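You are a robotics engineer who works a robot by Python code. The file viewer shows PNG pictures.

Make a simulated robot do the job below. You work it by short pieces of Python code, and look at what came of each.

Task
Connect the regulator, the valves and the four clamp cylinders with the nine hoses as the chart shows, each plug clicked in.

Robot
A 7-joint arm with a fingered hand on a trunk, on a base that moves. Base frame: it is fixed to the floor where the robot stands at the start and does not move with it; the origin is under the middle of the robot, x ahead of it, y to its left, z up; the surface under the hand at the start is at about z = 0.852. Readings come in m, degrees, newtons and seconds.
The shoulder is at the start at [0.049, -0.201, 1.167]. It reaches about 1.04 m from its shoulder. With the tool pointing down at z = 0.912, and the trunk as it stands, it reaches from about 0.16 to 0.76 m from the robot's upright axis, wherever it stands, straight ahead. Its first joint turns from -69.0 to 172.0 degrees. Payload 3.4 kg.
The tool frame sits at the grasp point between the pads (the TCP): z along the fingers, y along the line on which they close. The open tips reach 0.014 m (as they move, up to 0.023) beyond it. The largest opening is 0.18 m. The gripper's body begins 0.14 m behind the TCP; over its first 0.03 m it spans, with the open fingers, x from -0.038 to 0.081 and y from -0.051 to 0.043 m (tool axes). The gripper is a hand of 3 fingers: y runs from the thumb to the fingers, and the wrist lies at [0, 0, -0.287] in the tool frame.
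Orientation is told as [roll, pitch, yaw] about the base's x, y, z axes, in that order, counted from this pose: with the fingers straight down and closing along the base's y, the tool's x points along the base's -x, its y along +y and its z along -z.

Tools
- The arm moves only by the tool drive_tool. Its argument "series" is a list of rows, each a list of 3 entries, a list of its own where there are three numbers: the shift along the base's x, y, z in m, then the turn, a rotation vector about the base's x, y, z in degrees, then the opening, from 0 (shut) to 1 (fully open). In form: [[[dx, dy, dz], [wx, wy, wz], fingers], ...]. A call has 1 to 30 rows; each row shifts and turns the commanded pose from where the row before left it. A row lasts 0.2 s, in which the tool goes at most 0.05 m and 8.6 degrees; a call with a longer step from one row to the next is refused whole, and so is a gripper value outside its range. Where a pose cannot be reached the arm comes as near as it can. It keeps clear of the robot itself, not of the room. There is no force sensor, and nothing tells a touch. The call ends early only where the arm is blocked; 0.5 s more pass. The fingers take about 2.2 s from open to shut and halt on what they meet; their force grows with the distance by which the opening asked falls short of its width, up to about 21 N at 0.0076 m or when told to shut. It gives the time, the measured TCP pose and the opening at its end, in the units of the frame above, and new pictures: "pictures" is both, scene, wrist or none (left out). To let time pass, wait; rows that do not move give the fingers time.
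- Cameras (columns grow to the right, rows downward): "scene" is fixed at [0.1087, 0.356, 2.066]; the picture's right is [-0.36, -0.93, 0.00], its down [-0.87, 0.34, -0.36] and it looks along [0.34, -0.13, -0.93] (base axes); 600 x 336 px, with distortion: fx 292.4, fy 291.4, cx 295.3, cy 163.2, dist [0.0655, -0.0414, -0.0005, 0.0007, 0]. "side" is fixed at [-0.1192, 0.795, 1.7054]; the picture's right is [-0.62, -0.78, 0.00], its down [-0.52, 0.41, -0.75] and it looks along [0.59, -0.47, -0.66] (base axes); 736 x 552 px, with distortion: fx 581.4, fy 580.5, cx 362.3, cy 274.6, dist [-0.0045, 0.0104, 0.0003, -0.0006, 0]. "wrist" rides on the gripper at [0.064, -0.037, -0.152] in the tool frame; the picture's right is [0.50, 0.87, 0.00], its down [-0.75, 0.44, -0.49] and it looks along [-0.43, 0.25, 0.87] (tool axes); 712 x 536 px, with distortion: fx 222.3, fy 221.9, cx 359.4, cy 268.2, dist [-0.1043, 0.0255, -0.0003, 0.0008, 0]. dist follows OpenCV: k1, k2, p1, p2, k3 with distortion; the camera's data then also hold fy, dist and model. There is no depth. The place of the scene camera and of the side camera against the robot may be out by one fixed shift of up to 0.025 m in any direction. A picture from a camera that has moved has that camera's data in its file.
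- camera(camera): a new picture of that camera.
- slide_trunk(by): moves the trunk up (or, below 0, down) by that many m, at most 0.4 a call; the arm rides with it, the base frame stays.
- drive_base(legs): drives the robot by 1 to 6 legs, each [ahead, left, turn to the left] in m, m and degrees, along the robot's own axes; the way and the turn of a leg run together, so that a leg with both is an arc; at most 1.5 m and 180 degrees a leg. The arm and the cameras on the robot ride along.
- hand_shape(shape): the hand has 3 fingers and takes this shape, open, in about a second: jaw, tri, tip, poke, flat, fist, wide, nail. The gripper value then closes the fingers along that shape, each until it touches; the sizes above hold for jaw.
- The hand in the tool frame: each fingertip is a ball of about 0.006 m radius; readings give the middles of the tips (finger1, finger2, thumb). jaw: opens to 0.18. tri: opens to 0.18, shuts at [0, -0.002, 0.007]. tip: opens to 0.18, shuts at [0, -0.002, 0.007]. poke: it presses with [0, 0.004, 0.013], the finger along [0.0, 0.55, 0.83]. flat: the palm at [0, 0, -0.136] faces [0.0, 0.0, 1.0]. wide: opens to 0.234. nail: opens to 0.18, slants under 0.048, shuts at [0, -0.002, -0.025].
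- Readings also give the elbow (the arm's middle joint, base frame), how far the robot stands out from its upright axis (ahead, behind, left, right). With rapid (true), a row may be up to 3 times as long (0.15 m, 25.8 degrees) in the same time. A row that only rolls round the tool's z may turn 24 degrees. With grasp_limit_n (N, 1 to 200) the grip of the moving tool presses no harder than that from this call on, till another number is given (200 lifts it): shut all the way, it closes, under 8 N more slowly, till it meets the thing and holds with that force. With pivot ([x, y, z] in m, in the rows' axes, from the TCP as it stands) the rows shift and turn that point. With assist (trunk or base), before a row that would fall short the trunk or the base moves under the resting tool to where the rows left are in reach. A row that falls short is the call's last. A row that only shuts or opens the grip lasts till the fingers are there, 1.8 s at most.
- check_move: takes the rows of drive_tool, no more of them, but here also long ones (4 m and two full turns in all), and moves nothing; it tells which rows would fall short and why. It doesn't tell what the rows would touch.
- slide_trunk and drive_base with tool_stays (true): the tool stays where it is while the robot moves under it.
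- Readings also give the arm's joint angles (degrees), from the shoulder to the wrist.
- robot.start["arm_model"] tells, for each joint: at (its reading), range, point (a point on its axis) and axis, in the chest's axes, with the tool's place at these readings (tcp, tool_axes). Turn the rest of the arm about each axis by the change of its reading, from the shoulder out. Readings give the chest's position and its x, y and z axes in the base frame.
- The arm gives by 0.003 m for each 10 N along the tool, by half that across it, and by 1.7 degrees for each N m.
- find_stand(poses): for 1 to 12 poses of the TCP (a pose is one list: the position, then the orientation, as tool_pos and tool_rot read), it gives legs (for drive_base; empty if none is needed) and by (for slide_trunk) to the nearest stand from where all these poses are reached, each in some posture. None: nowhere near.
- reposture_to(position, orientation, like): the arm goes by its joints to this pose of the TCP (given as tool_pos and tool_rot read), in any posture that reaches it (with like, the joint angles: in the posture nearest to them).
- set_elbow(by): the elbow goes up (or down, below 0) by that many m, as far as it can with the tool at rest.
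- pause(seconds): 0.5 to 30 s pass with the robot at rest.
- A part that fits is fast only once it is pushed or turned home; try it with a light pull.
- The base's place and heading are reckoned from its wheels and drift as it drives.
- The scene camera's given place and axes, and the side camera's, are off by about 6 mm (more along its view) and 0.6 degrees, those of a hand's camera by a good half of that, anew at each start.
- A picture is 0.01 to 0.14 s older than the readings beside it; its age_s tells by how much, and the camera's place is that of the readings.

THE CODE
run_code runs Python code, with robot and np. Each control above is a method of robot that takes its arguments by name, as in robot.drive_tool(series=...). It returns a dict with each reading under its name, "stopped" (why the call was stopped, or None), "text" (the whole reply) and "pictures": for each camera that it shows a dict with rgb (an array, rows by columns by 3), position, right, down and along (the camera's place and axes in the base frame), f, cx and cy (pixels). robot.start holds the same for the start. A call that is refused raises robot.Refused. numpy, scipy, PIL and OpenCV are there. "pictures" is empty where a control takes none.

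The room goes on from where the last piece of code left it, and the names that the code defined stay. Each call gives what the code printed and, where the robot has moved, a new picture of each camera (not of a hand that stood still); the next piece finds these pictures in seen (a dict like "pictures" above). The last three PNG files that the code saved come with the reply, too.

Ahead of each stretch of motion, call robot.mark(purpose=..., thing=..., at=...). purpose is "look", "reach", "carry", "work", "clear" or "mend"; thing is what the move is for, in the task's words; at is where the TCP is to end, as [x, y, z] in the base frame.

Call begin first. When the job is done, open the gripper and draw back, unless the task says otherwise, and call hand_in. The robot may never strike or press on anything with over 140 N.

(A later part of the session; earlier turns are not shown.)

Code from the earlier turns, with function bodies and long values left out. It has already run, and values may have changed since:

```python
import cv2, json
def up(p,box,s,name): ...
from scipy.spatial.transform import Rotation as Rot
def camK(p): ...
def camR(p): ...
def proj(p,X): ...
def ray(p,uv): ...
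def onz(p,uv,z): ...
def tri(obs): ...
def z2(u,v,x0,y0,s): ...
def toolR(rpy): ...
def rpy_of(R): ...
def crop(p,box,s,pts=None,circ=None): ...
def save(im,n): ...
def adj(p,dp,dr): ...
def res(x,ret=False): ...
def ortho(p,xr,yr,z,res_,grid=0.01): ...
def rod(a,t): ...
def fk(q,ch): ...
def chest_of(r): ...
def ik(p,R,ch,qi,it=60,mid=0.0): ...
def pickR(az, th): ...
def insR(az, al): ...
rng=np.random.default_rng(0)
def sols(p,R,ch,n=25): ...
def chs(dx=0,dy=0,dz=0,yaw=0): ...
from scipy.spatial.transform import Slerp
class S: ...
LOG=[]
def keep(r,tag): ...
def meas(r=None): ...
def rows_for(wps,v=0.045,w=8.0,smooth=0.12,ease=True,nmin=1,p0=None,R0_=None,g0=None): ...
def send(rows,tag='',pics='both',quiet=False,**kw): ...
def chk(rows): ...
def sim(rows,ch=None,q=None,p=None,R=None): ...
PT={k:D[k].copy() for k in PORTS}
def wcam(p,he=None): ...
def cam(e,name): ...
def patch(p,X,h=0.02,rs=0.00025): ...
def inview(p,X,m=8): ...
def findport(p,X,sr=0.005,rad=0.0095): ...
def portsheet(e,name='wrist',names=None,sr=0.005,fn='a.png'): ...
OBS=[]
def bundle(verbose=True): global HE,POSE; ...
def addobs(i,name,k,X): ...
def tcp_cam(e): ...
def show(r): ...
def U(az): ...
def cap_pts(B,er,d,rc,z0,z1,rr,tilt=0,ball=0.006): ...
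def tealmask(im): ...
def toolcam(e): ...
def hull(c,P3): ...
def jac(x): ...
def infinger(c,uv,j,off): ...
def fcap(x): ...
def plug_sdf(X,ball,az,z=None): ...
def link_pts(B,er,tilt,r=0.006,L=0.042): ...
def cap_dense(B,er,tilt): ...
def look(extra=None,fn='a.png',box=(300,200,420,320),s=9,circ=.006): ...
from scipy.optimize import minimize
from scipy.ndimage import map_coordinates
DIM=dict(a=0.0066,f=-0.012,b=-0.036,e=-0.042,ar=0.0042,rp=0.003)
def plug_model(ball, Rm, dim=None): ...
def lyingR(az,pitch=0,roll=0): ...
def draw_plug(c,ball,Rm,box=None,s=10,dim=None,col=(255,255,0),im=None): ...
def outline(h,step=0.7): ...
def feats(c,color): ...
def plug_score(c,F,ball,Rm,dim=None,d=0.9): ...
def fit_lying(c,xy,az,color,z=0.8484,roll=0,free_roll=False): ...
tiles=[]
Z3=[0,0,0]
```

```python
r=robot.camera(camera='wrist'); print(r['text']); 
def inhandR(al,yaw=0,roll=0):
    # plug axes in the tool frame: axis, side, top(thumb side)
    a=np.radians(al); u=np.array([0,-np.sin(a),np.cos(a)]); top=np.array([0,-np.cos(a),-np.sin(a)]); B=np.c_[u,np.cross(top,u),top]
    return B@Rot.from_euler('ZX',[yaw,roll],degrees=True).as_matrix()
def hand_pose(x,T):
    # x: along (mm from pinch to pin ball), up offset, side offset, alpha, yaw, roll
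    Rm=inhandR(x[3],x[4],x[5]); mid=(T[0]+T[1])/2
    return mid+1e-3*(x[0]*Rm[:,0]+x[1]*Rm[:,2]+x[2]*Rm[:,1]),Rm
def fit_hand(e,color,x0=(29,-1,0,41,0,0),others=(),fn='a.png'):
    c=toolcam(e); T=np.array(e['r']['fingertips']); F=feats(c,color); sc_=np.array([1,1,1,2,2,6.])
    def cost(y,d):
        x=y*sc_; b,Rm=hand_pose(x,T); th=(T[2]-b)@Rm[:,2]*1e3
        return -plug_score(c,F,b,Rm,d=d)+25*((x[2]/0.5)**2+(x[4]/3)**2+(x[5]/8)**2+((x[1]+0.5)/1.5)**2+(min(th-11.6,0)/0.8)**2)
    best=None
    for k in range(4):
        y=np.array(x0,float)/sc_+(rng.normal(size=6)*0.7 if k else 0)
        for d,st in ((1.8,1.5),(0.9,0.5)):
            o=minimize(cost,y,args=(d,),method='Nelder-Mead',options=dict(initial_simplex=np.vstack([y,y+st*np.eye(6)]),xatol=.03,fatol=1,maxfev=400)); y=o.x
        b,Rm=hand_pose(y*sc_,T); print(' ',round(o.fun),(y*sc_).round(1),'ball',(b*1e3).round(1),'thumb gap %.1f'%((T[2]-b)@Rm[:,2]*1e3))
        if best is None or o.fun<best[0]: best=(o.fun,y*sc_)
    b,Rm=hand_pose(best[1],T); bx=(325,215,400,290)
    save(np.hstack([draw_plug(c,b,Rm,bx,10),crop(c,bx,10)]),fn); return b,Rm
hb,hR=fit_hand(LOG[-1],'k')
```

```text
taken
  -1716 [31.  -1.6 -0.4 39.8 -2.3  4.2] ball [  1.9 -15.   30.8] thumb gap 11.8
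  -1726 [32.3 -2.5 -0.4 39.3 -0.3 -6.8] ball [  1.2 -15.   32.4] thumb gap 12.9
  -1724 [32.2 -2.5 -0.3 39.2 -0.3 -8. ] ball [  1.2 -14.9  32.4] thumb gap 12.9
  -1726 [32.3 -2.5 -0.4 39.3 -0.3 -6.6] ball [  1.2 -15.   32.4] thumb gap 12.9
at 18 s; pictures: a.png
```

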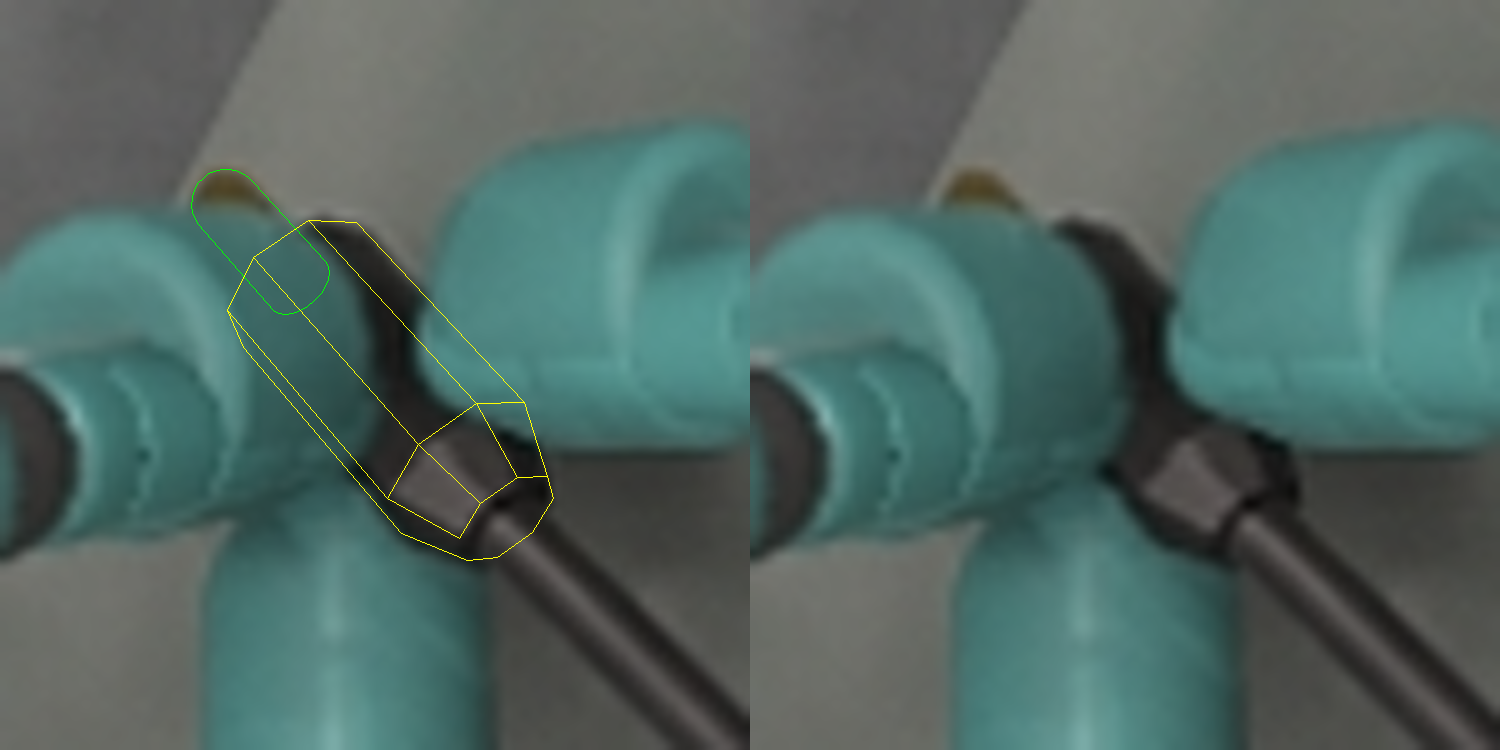

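```python
hb=np.array([0.0015,-0.015,0.0316]); hR=inhandR(39.5,-1,0)
def insPose(port,az,hb,hR,h):
    # pin ball centre h above the port's top, plug axis straight down, thumb toward az
    u=np.array([0,0,-1.]); top=U(az); Wp=np.c_[u,np.cross(top,u),top]
    B=hR.copy(); t=np.array([0,-1.,0]); t=t-(t@B[:,0])*B[:,0]; t/=np.linalg.norm(t); B=np.c_[B[:,0],np.cross(t,B[:,0]),t]
    R=Wp@B.T; return np.array(port)+[0,0,h]-R@hb,R
def mixR(A,B,f): return Slerp([0,1],Rot.from_matrix([A,B]))(f).as_matrix()
S.p=(meas()[0]+tcp_cam(LOG[-1])[0])/2
for az in (-30,-45,-60,-75,-90):
    p1,R1=insPose(PT['1B'],az,hb,hR,0.03)
    rows=rows_for([((0.80,-0.23,0.99),mixR(S.R,R1,0.2)),((0.63,-0.14,1.08),mixR(S.R,R1,0.6)),(p1+[0,-0.02,0.06],R1),(p1,R1)])
    print(az,end=' '); sim(rows)
for az in (-30,-60,-90,-120,180,120):
  for k in ('1B','4B','FO','LO'):
    p1,R1=insPose(PT[k],az,hb,hR,0.0)
    print(az,k,[(round(m),q.round(0).astype(int).tolist()) for m,q,e in sols(p1,R1,chest_of(S.r),10)[:2]])
```

```text
-30 sim n 17 q [  97.  -10. -109.   14.  -38.  109.   58.] worst 0.0002 margin 6 elbow [ 0.42 -0.11  1.17]
-45 sim n 17 q [  99.    6. -101.   43.  -41.   90.   80.] worst 0.0 margin 20 elbow [ 0.44 -0.21  1.18]
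-60 sim n 17 q [ 99.  16. -99.  60. -44.  76.  98.] worst 0.0 margin 26 elbow [ 0.43 -0.28  1.18]
-75 sim n 17 q [100.  23. -98.  74. -50.  63. 116.] worst 0.0 margin 30 elbow [ 0.42 -0.32  1.19]
-90 sim n 18 q [102.  27. -99.  85. -59.  52. 138.] worst 0.0 margin 34 elbow [ 0.4  -0.35  1.2 ]
-30 1B [(11, [97, -9, -120, 18, -28, 104, 57])]
-30 4B [(15, [102, 24, -96, 65, 135, -100, -105]), (14, [103, 22, -116, 49, -37, 101, 53])]
-30 FO [(29, [95, 25, -97, 82, -50, 86, 83]), (29, [93, 27, -81, 100, 127, -86, -75])]
-30 LO []
-60 1B [(39, [99, 16, -105, 61, -40, 71, 94]), (0, [127, -6, -147, 66, -164, -64, -103])]
-60 4B [(34, [99, 40, -102, 71, -44, 81, 85]), (29, [90, 41, -76, 90, 122, -86, -69])]
-60 FO [(43, [97, 39, -99, 101, -54, 63, 111]), (24, [82, 40, -71, 120, 111, -73, -41])]
-60 LO [(26, [96, 3, -88, 93, 111, -58, -35]), (24, [89, 1, -87, 72, -65, 65, 124])]
-90 1B [(38, [103, 28, -97, 106, 104, -46, -17]), (38, [80, 26, -70, 106, 88, -68, -14])]
-90 4B [(51, [96, 53, -96, 93, -57, 60, 119]), (31, [96, 55, -87, 113, 113, -59, -37])]
-90 FO [(5, [69, 45, -62, 139, 83, -70, -1]), (5, [-50, 140, 52, 139, 96, -23, 0])]
-90 LO [(30, [83, 7, -82, 114, 69, -63, 17]), (20, [124, -1, -127, 97, -35, 17, 147])]
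-120 1B [(23, [75, 26, -72, 121, 57, -73, 31]), (22, [100, 30, -99, 122, 62, -51, 44])]
-120 4B [(12, [99, 61, -96, 132, 78, -48, 16]), (12, [-45, 130, 40, 132, 80, -24, 23])]
-120 FO []
-120 LO [(23, [105, 1, -104, 121, 51, -58, 76]), (20, [118, -3, -105, 101, -106, 44, -121])]
180 1B []
180 4B [(22, [112, 34, -102, 122, -119, 82, -88]), (4, [108, 37, -111, 140, 48, -86, 109])]
180 FO [(18, [127, 1, -106, 126, -106, 83, -53])]
180 LO []
120 1B [(0, [108, -23, -107, 70, 89, -109, 148])]
120 4B [(20, [122, 3, -120, 87, -88, 95, -44]), (15, [125, 3, -121, 110, 96, -92, 157])]
120 FO [(8, [123, -15, -113, 89, -77, 99, -26]), (2, [137, -19, -115, 110, 117, -85, 170])]
120 LO []
at 18 s; pictures: none, as the robot has not moved
```

```python
AZ=-65
p1,R1=insPose(PT['1B'],AZ,hb,hR,0.03)
rows=rows_for([((0.81,-0.23,0.99),mixR(S.R,R1,0.2)),((0.64,-0.15,1.09),mixR(S.R,R1,0.6)),(p1+[0,-0.03,0.08],R1),(p1,R1,None,0.03)])
sim(rows); chk(rows)
robot.mark(purpose='carry',thing='black hose plug to valve port 1B',at=p1.tolist())
r=send(rows,'1B hover')
def pinview(port,fn='b.png',h=None):
    e=LOG[-1]; p,R=tcp_cam(e); ball=p+R@hb; Rm=R@hR; print('pin ball - port (mm)',((ball-PT[port])*1e3).round(1),'axis',Rm[:,0].round(3))
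    out=[]
    for n,hw,s_ in (('wrist',42,9),('side',30,12.6)):
        c=cam(e,n); m=proj(c,(ball+PT[port])/2+[0,0,0.01])[0].astype(int); bx=(m[0]-hw,m[1]-hw,m[0]+hw,m[1]+hw)
        t=draw_plug(c,ball,Rm,bx,s_,im=crop(c,bx,s_,[PT[port]],0.003)); out.append(np.vstack([t[:755,:755],crop(c,bx,s_)[:755,:755]]))
    save(np.hstack(out),fn)
pinview('1B'); o=portsheet(LOG[-1]); print({k:(round(float(v[1]),2),(v[2][:2]*1e3).round(1).tolist()) for k,v in o.items()})
```

```text
sim n 18 q [ 99.  18. -98.  65. -46.  71. 104.] worst 0.0002 margin 26 elbow [ 0.42 -0.29  1.19]
every row is in reach
fingertips at the last pose, as now bent (base frame): [[0.572, 0.149, 0.976], [0.592, 0.157, 0.976], [0.587, 0.144, 0.972]]
t 22.6 stop None pos [0.5845 0.1476 0.978 ] err [ 0.2 -0.5  2.4] rot [-0.1 -0.4  0.2] w 0.0128 | by camera err [ 0.7 -1.3  2.8] rot [-0.1  -0.33  0.15]
  q [101.2, 18.7, -100.2, 66.9, -44.4, 70.2, 103.8] tips [[11.4, 6.2, 8.7], [-11.3, 6.2, 8.5], [0.5, -13.1, 6.7]] trunk [-0.275, 0.267]
pin ball - port (mm) [ 0.9 -1.3 32.7] axis [ 0.006 -0.002 -1.   ]
{'SUP': (0.66, [-0.7, -4.1]), 'INL': (0.02, [5.3, -0.1]), '1B': (0.8, [-0.3, -1.8]), '2B': (0.87, [-0.2, -0.9]), '3B': (0.84, [-0.1, -0.3]), '1A': (0.41, [-0.4, -1.4]), '2A': (0.95, [0.1, -1.1]), 'LO': (0.41, [0.3, -3.8]), 'BO': (0.83, [0.6, -2.6]), 'LC': (0.93, [0.8, -3.7]), 'BC': (0.97, [1.6, -2.8])}
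at 23 s; pictures: scene, wrist, side, b.png, a.png
```

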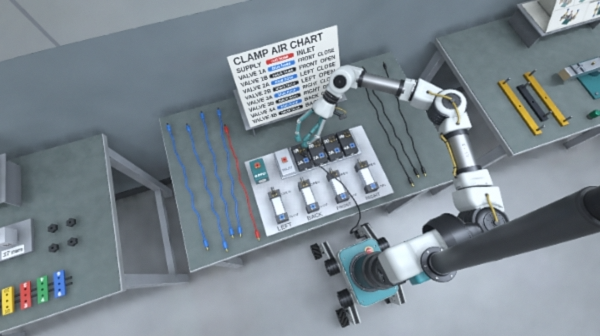

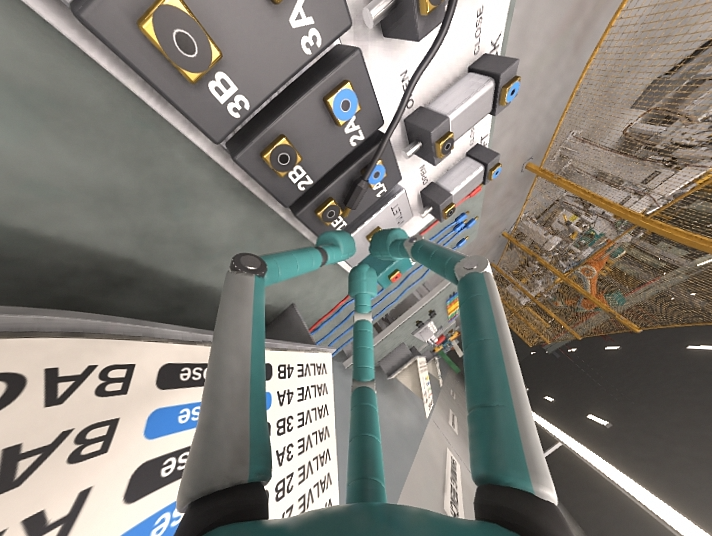

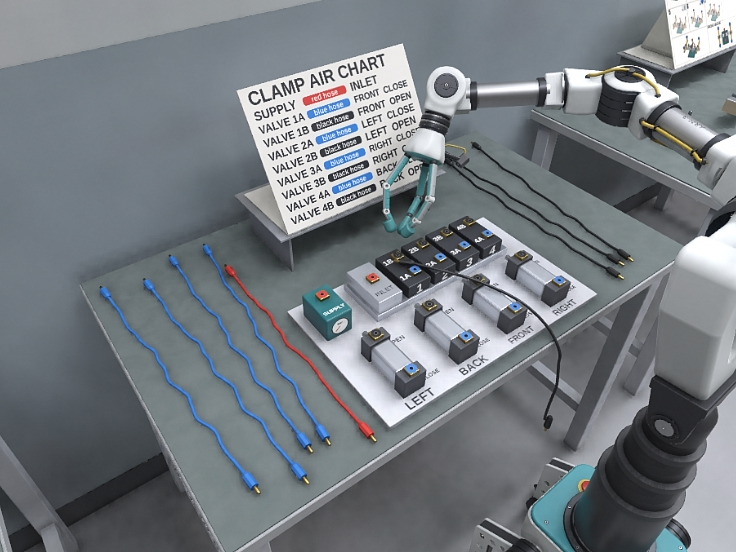

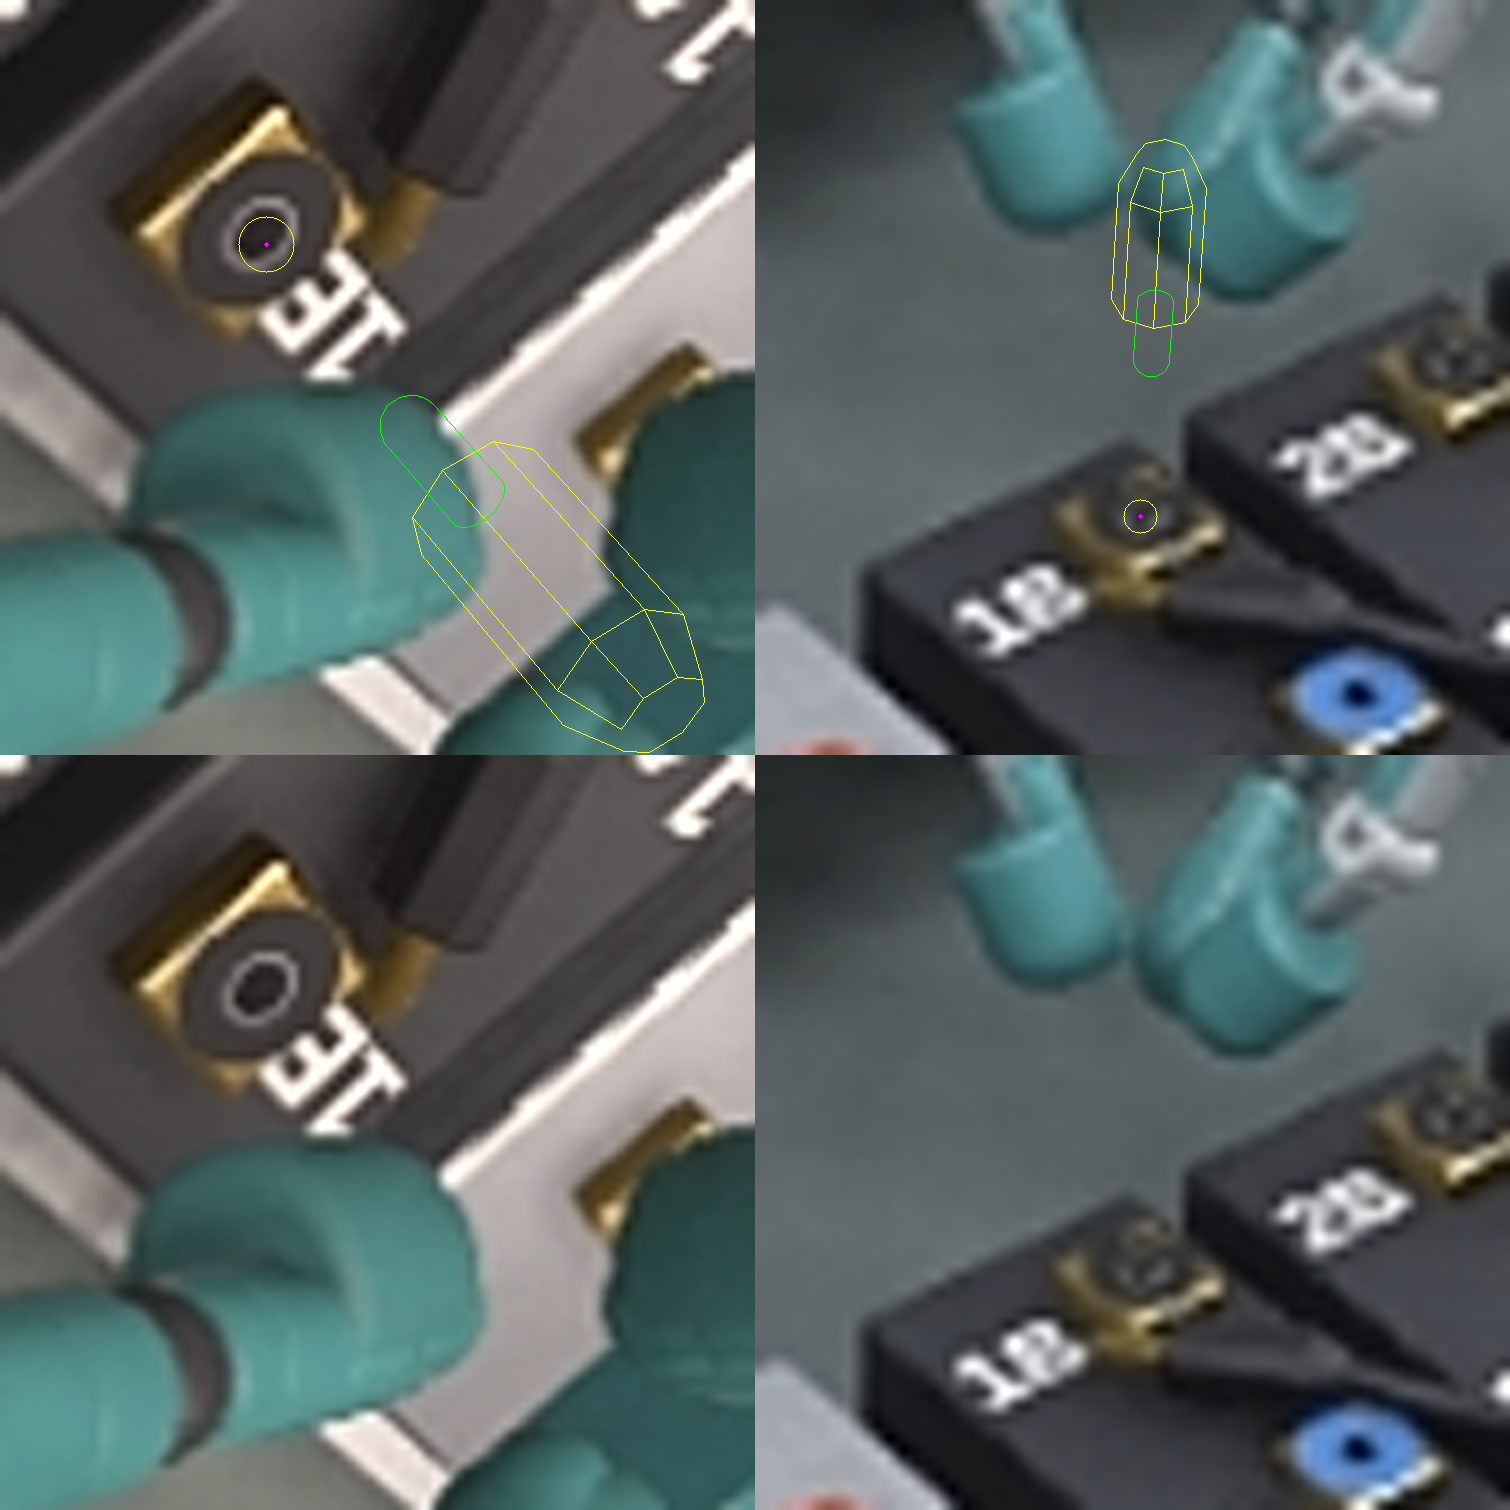

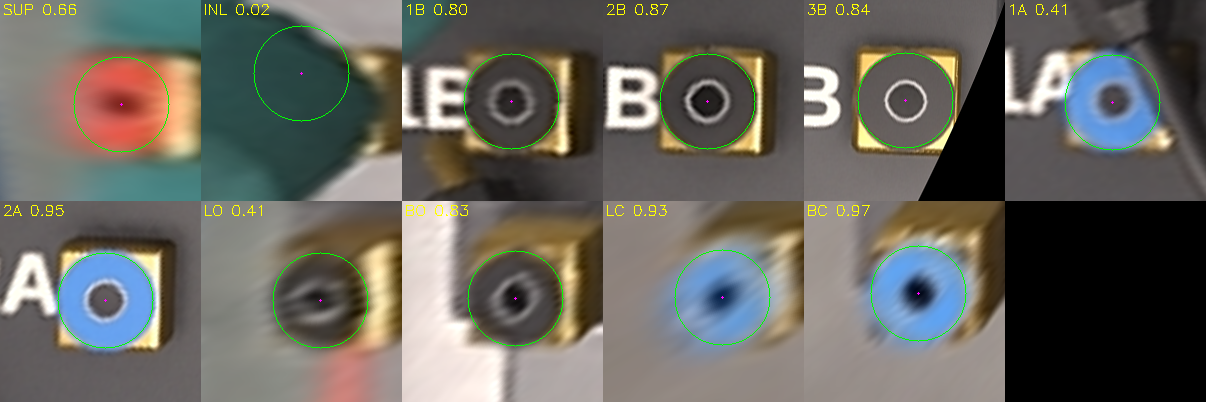

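```python
def snap(tag):
    pics={}
    for n in ('side','scene','wrist'): pics.update(robot.camera(camera=n)['pictures'])
    LOG.append(dict(tag=tag,r=LOG[-1]['r'],pics=pics)); return LOG[-1]
i1B=len(LOG)-1
for k in ['SUP','1B','2B','3B','2A','BO','LC','BC']: OBS.append((i1B,'wrist',k,o[k][0],0.25))
SP,SR=0.0007,0.0015
bundle()
e=snap('dropped')
save(crop(e['pics']['side'],(370,230,610,450),5),'a.png')
save(crop(e['pics']['scene'],(280,110,410,250),8),'b.png')
save(crop(e['pics']['wrist'],(290,0,520,260),5),'c.png')
print(np.abs(e['pics']['side']['rgb'].astype(int)-LOG[i1B]['pics']['side']['rgb'])[230:450,370:610].max())
```

```text
cost 21.9 n 313 HE mm/mrad [-1.1 -3.6  0.5  4.3 -0.5 -0.5] sd [0.9 1.2 1.4 1.4 1.5 1.9]
 pose 0 [-0.5 -0.3 -0.1  0.1  1.2  0.1]
 pose 1 [-0.1  0.3 -0.4 -0.4 -0.2  0.3]
 pose 2 [ 0.3 -0.   0.2 -0.2 -0.4  0.2]
 pose 11 [ 0.3 -0.   0.3  0.4  0.1 -1.1]
{'4B': [0.5716, -0.0543, 0.9103], '1A': [0.5228, 0.1582, 0.9103], 'LO': [0.4375, 0.332, 0.9064], 'RC': [0.3198, -0.054, 0.9064], 'c_nr': [0.2724, -0.1415, 0.8509], 'k1n': [0.3057, -0.1706, 0.8472]} sd 4B [1.2 1.2 1.3]
161
at 26 s; pictures: a.png, b.png, c.png
```

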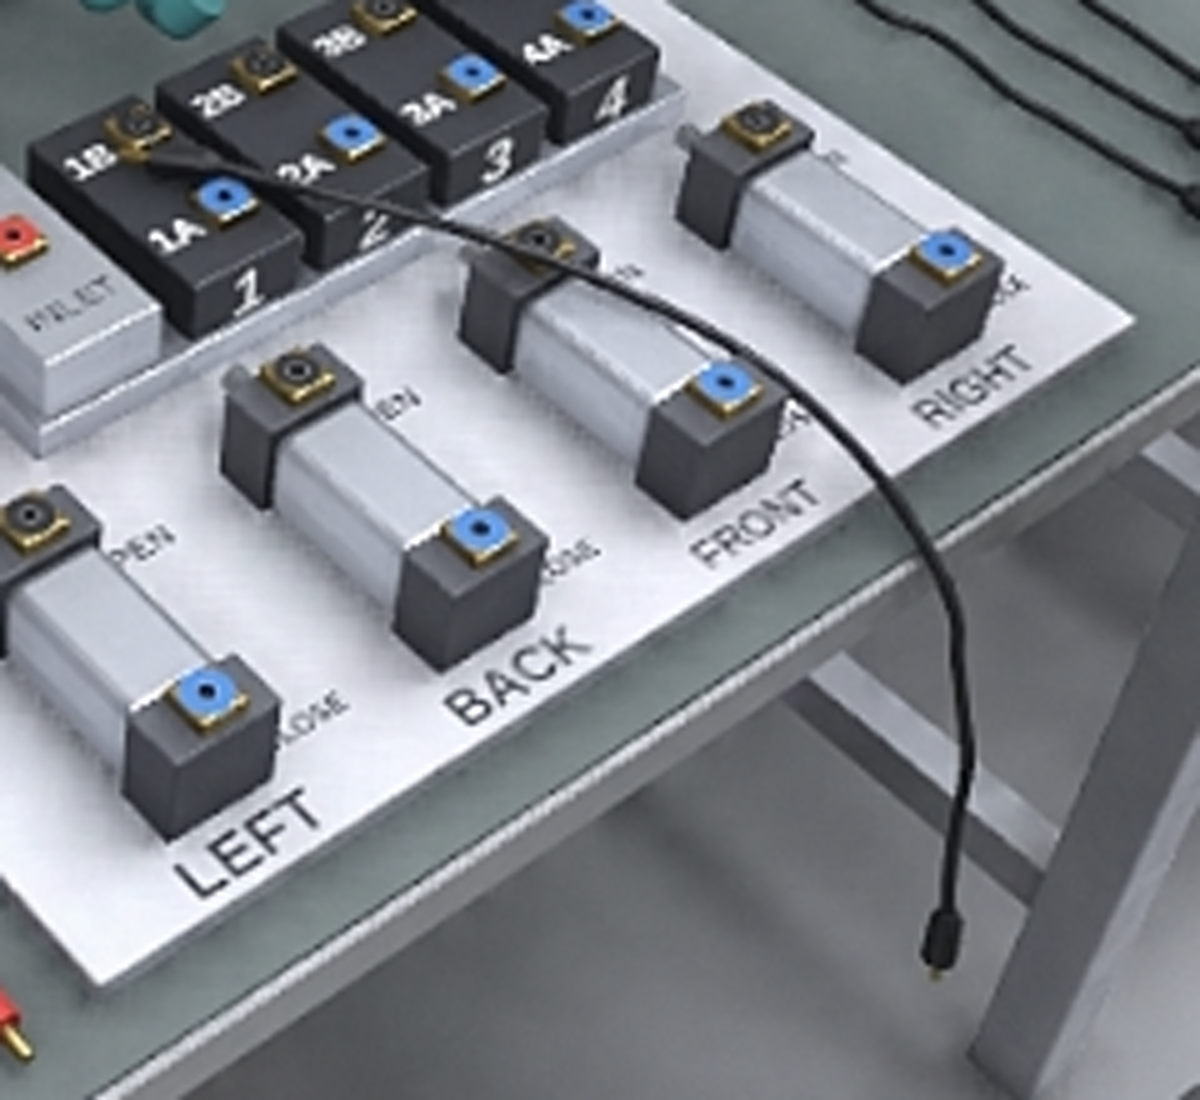

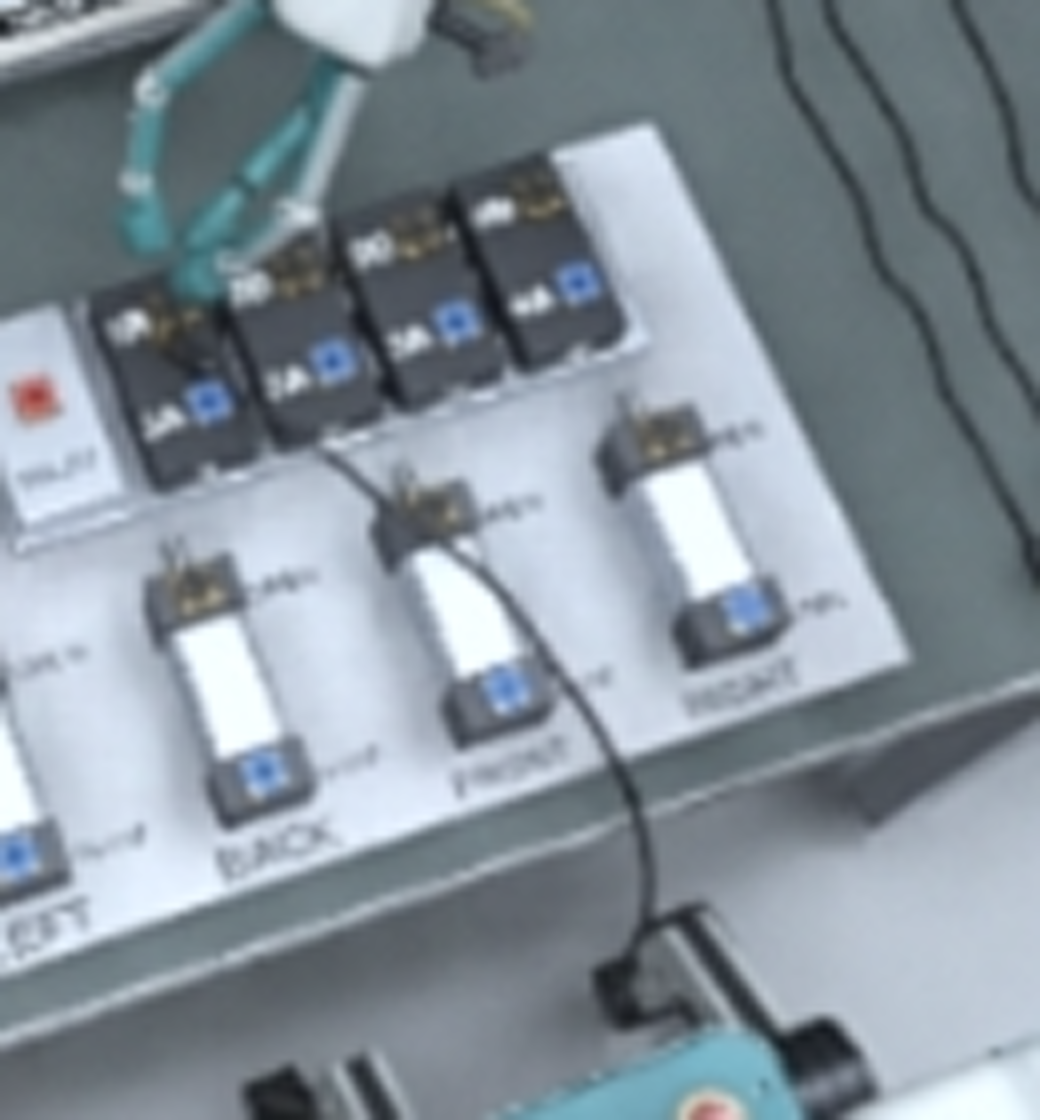

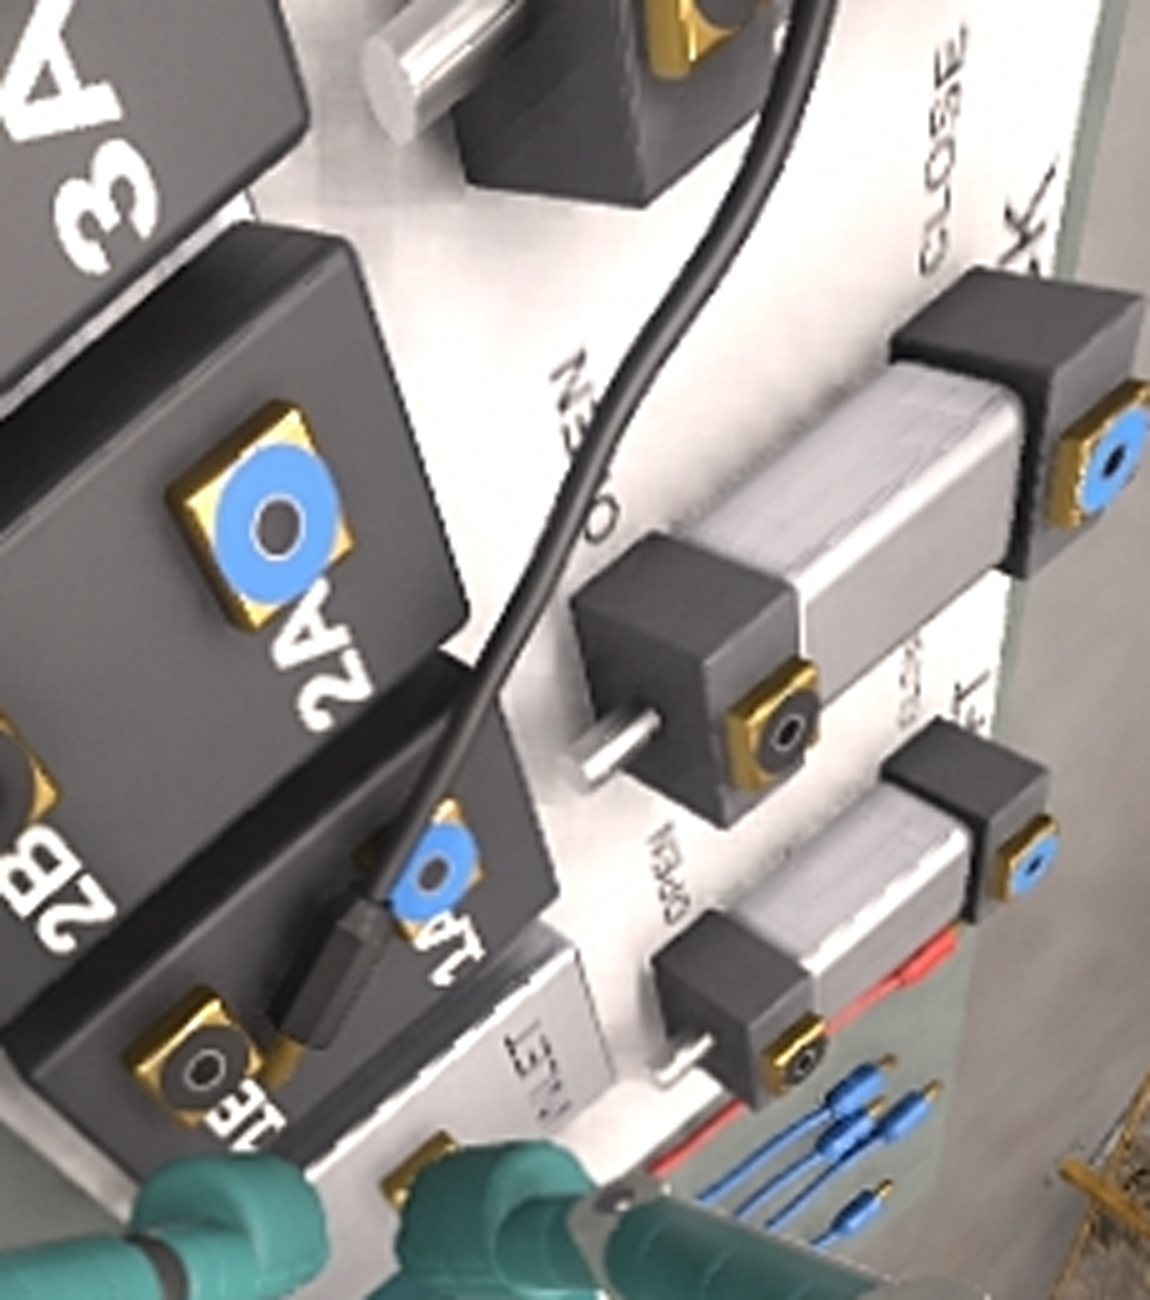

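```python
e=LOG[-1]
def densify(pts,n=300):
    from scipy.interpolate import splprep,splev
    pts=np.array(pts,float); tck,u=splprep(pts.T,s=0,k=min(3,len(pts)-1)); return np.array(splev(np.linspace(0,1,n),tck)).T
def curve3d(c1,p1,c2,p2):
    from scipy.interpolate import splprep,splev
    A=densify(p1,40); B=densify(p2,600); d1=ray(c1,A); d2=ray(c2,B); out=[]
    for i,d in enumerate(d1):
        n=np.cross(d,d2); n/=np.linalg.norm(n,axis=1,keepdims=True); dist=np.abs(n@(c2['position']-c1['position']))+0.01*np.abs(np.arange(600)/600-i/40)
        j=dist.argmin(); out.append(tri([(c1,A[i]),(c2,B[j])])[0])
    return np.array(out)
ps=[z2(u,v,370,230,5) for u,v in [(130,153),(215,165),(320,192),(420,218),(520,252),(620,290),(720,340),(820,420),(900,505),(950,600),(966,750),(950,900),(935,975)]]
pc=[z2(u,v,280,110,8) for u,v in [(160,333),(215,372),(320,445),(390,505),(470,570),(550,660),(620,780),(650,880),(630,960),(615,1005)]]
C3=curve3d(cam(e,'side'),ps,cam(e,'scene'),pc); print(C3[::2].round(3)); print(np.linalg.norm(np.diff(C3[::3],axis=0),axis=1).sum())
for i in (-2,-1): print(tri([(cam(LOG[i],'side'),z2(130,153,370,230,5)),(cam(LOG[i],'wrist'),z2(277,1072,290,0,5))]),tri([(cam(LOG[i],'side'),z2(222,166,370,230,5)),(cam(LOG[i],'wrist'),z2(372,903,290,0,5))]))
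save(np.hstack([crop(e['pics']['wrist'],(320,160,400,240),10),crop(e['pics']['side'],(380,240,433,293),15)[:795].repeat(1,0)[:795,:795].tolist() and cv2.resize(crop(e['pics']['side'],(380,240,433,293),15),(800,800))]),'a.png')
save(np.hstack([crop(LOG[-2]['pics']['side'],(500,300,600,450),5),crop(LOG[-1]['pics']['side'],(500,300,600,450),5),crop(robot.camera(camera='side')['pictures']['side'],(500,300,600,450),5)]),'b.png')
```

```text
[[0.571 0.167 0.906]
 [0.544 0.154 0.913]
 [0.519 0.138 0.912]
 [0.495 0.122 0.91 ]
 [0.47  0.109 0.911]
 [0.444 0.097 0.912]
 [0.42  0.084 0.909]
 [0.396 0.07  0.905]
 [0.371 0.059 0.901]
 [0.346 0.05  0.896]
 [0.322 0.042 0.887]
 [0.298 0.036 0.877]
 [0.275 0.032 0.865]
 [0.254 0.027 0.847]
 [0.236 0.022 0.822]
 [0.223 0.02  0.791]
 [0.212 0.019 0.756]
 [0.203 0.019 0.719]
 [0.197 0.018 0.678]
 [0.193 0.011 0.626]]
0.6260166924740164
(array([0.5689, 0.1702, 0.9093]), [array([-0.2, -0.1]), array([ 0.1, -0.4])]) (array([0.5356, 0.1492, 0.9137]), [array([-0.4, -0.2]), array([ 0.3, -0.9])])
(array([0.569 , 0.1701, 0.9092]), [array([-0.1, -0.1]), array([ 0.1, -0.4])]) (array([0.5357, 0.1491, 0.9136]), [array([-0.4, -0.2]), array([ 0.2, -0.9])])
at 26 s; pictures: a.png, b.png
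```

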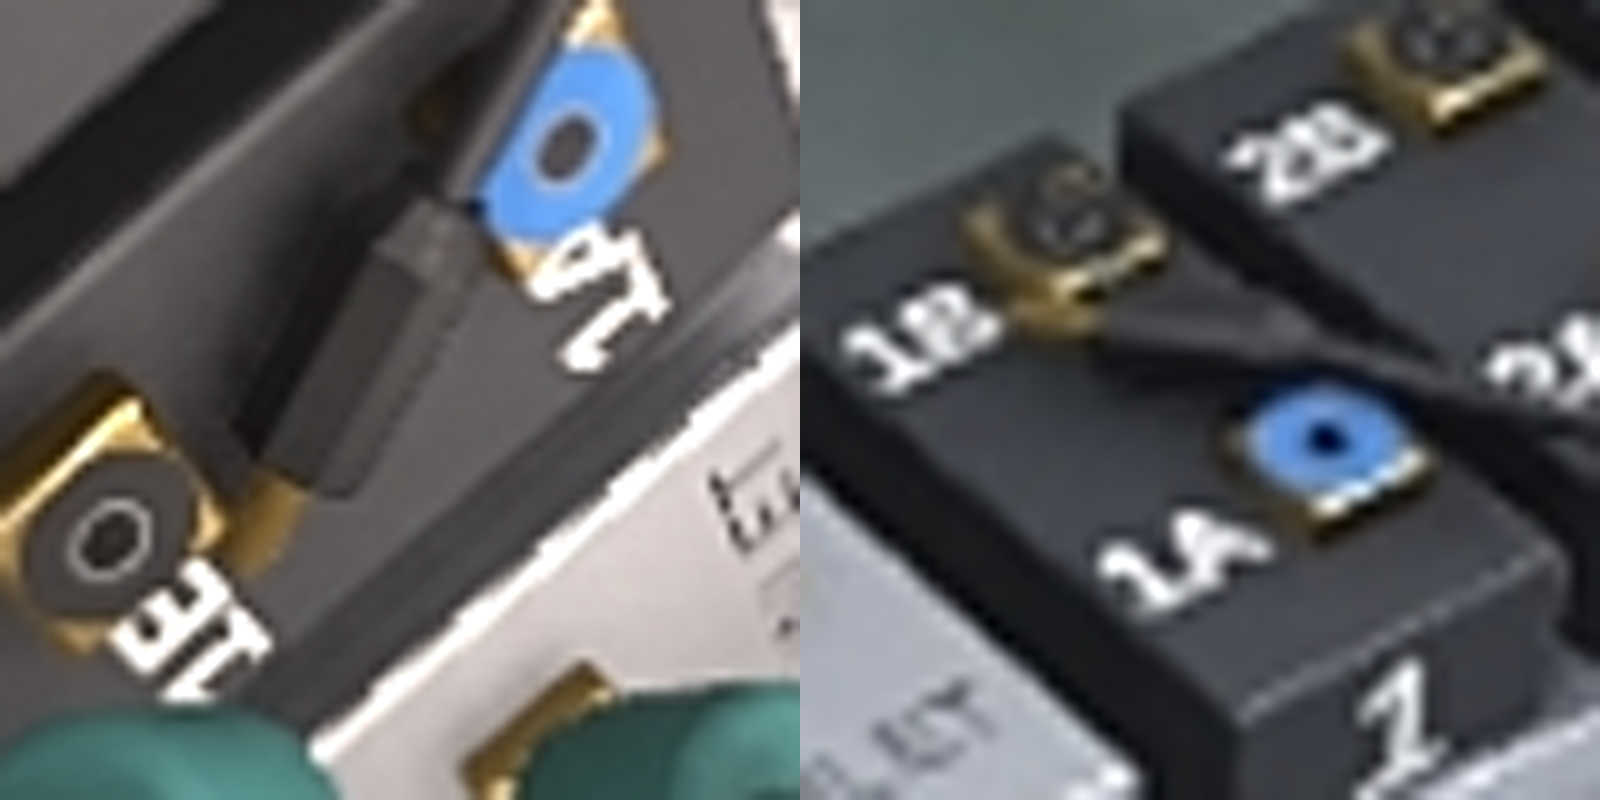

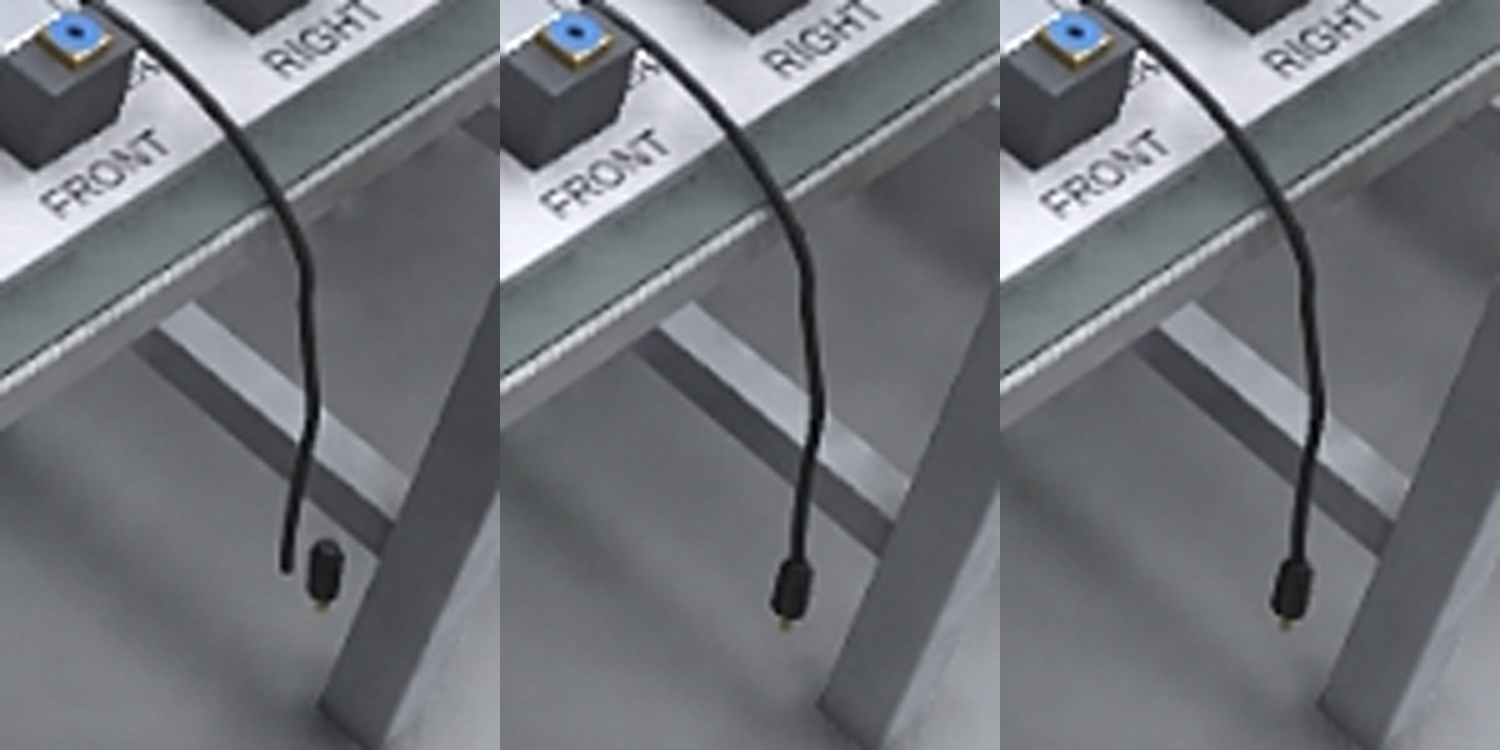

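```python
def fit_free(views,ball,az,pitch,color,roll=0,sig=(3,3,3,6,6,15)):
    Fs=[feats(c,color) for c in views]; x0=np.r_[np.array(ball)*1e3,az,pitch,roll]; sc_=np.array([1,1,1,2,2,6.])
    mk=lambda y:((x0[:3]+y[:3])*1e-3,lyingR(*(x0+y*sc_)[3:]))
    y=np.zeros(6)
    for d,st in ((1.8,1.2),(0.9,0.5)):
        y=minimize(lambda y:-sum(plug_score(c,F,*mk(y),d=d) for c,F in zip(views,Fs))+25*((y*sc_/np.array(sig))**2).sum(),y,method='Nelder-Mead',options=dict(initial_simplex=np.vstack([y,y+st*np.eye(6)]),xatol=.03,fatol=1,maxfev=500)).x
    return (*mk(y),(x0+y*sc_)[3:])
e=LOG[-1]; b,Rm,ang=fit_free([cam(e,'wrist')],(0.569,0.170,0.9095),32,6,'k',sig=(1,1,0.7,4,4,15)); print(b,ang)
save(draw_plug(cam(e,'wrist'),b,Rm,s=10),'b.png')
ZT=0.841
S.p=(meas()[0]+tcp_cam(LOG[-1])[0])/2
PINCH=np.array([0,0.0073,0.008])
pinch=b-0.024*Rm[:,0]; Rp=pickR(ang[0],40); g0=pinch-Rp@PINCH; print(pinch)
pre=g0+[0,0,0.018]-0.008*Rp[:,2]
rows=rows_for([(S.p+[-0.03,0,0.0],mixR(S.R,Rp,0.6),0.135),(pre,Rp,0.135,0.02)])
sim(rows); chk(rows)
robot.mark(purpose='mend',thing='dropped plug of the first black hose',at=g0.tolist())
r=send(rows,'k1 re pre')
look()
```

```text
[0.5705 0.1696 0.9095] [33.1189  7.9085 10.2753]
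[0.5506 0.1566 0.9128]
sim n 16 q [ 120.   16. -109.  110. -112.   54.   74.] worst 0.0002 margin 34 elbow [ 0.4  -0.27  1.31]
every row is in reach
fingertips at the last pose, as now bent (base frame): [[0.554, 0.145, 0.938], [0.542, 0.164, 0.938], [0.559, 0.162, 0.951]]
t 30.0 stop None pos [0.5476 0.1552 0.9487] err [1.  1.2 1. ] rot [ 0.1  0.1 -0. ] w 0.0233 | by camera err [1.6 1.1 1.7] rot [ 0.13  0.27 -0.02]
  q [121.8, 14.0, -110.8, 110.0, -111.0, 51.7, 75.7] tips [[16.1, 8.5, 6.6], [-16.0, 8.9, 7.2], [0.1, -17.9, 6.4]] trunk [-0.275, 0.267]
at 30 s; pictures: scene, wrist, side, b.png, a.png
```

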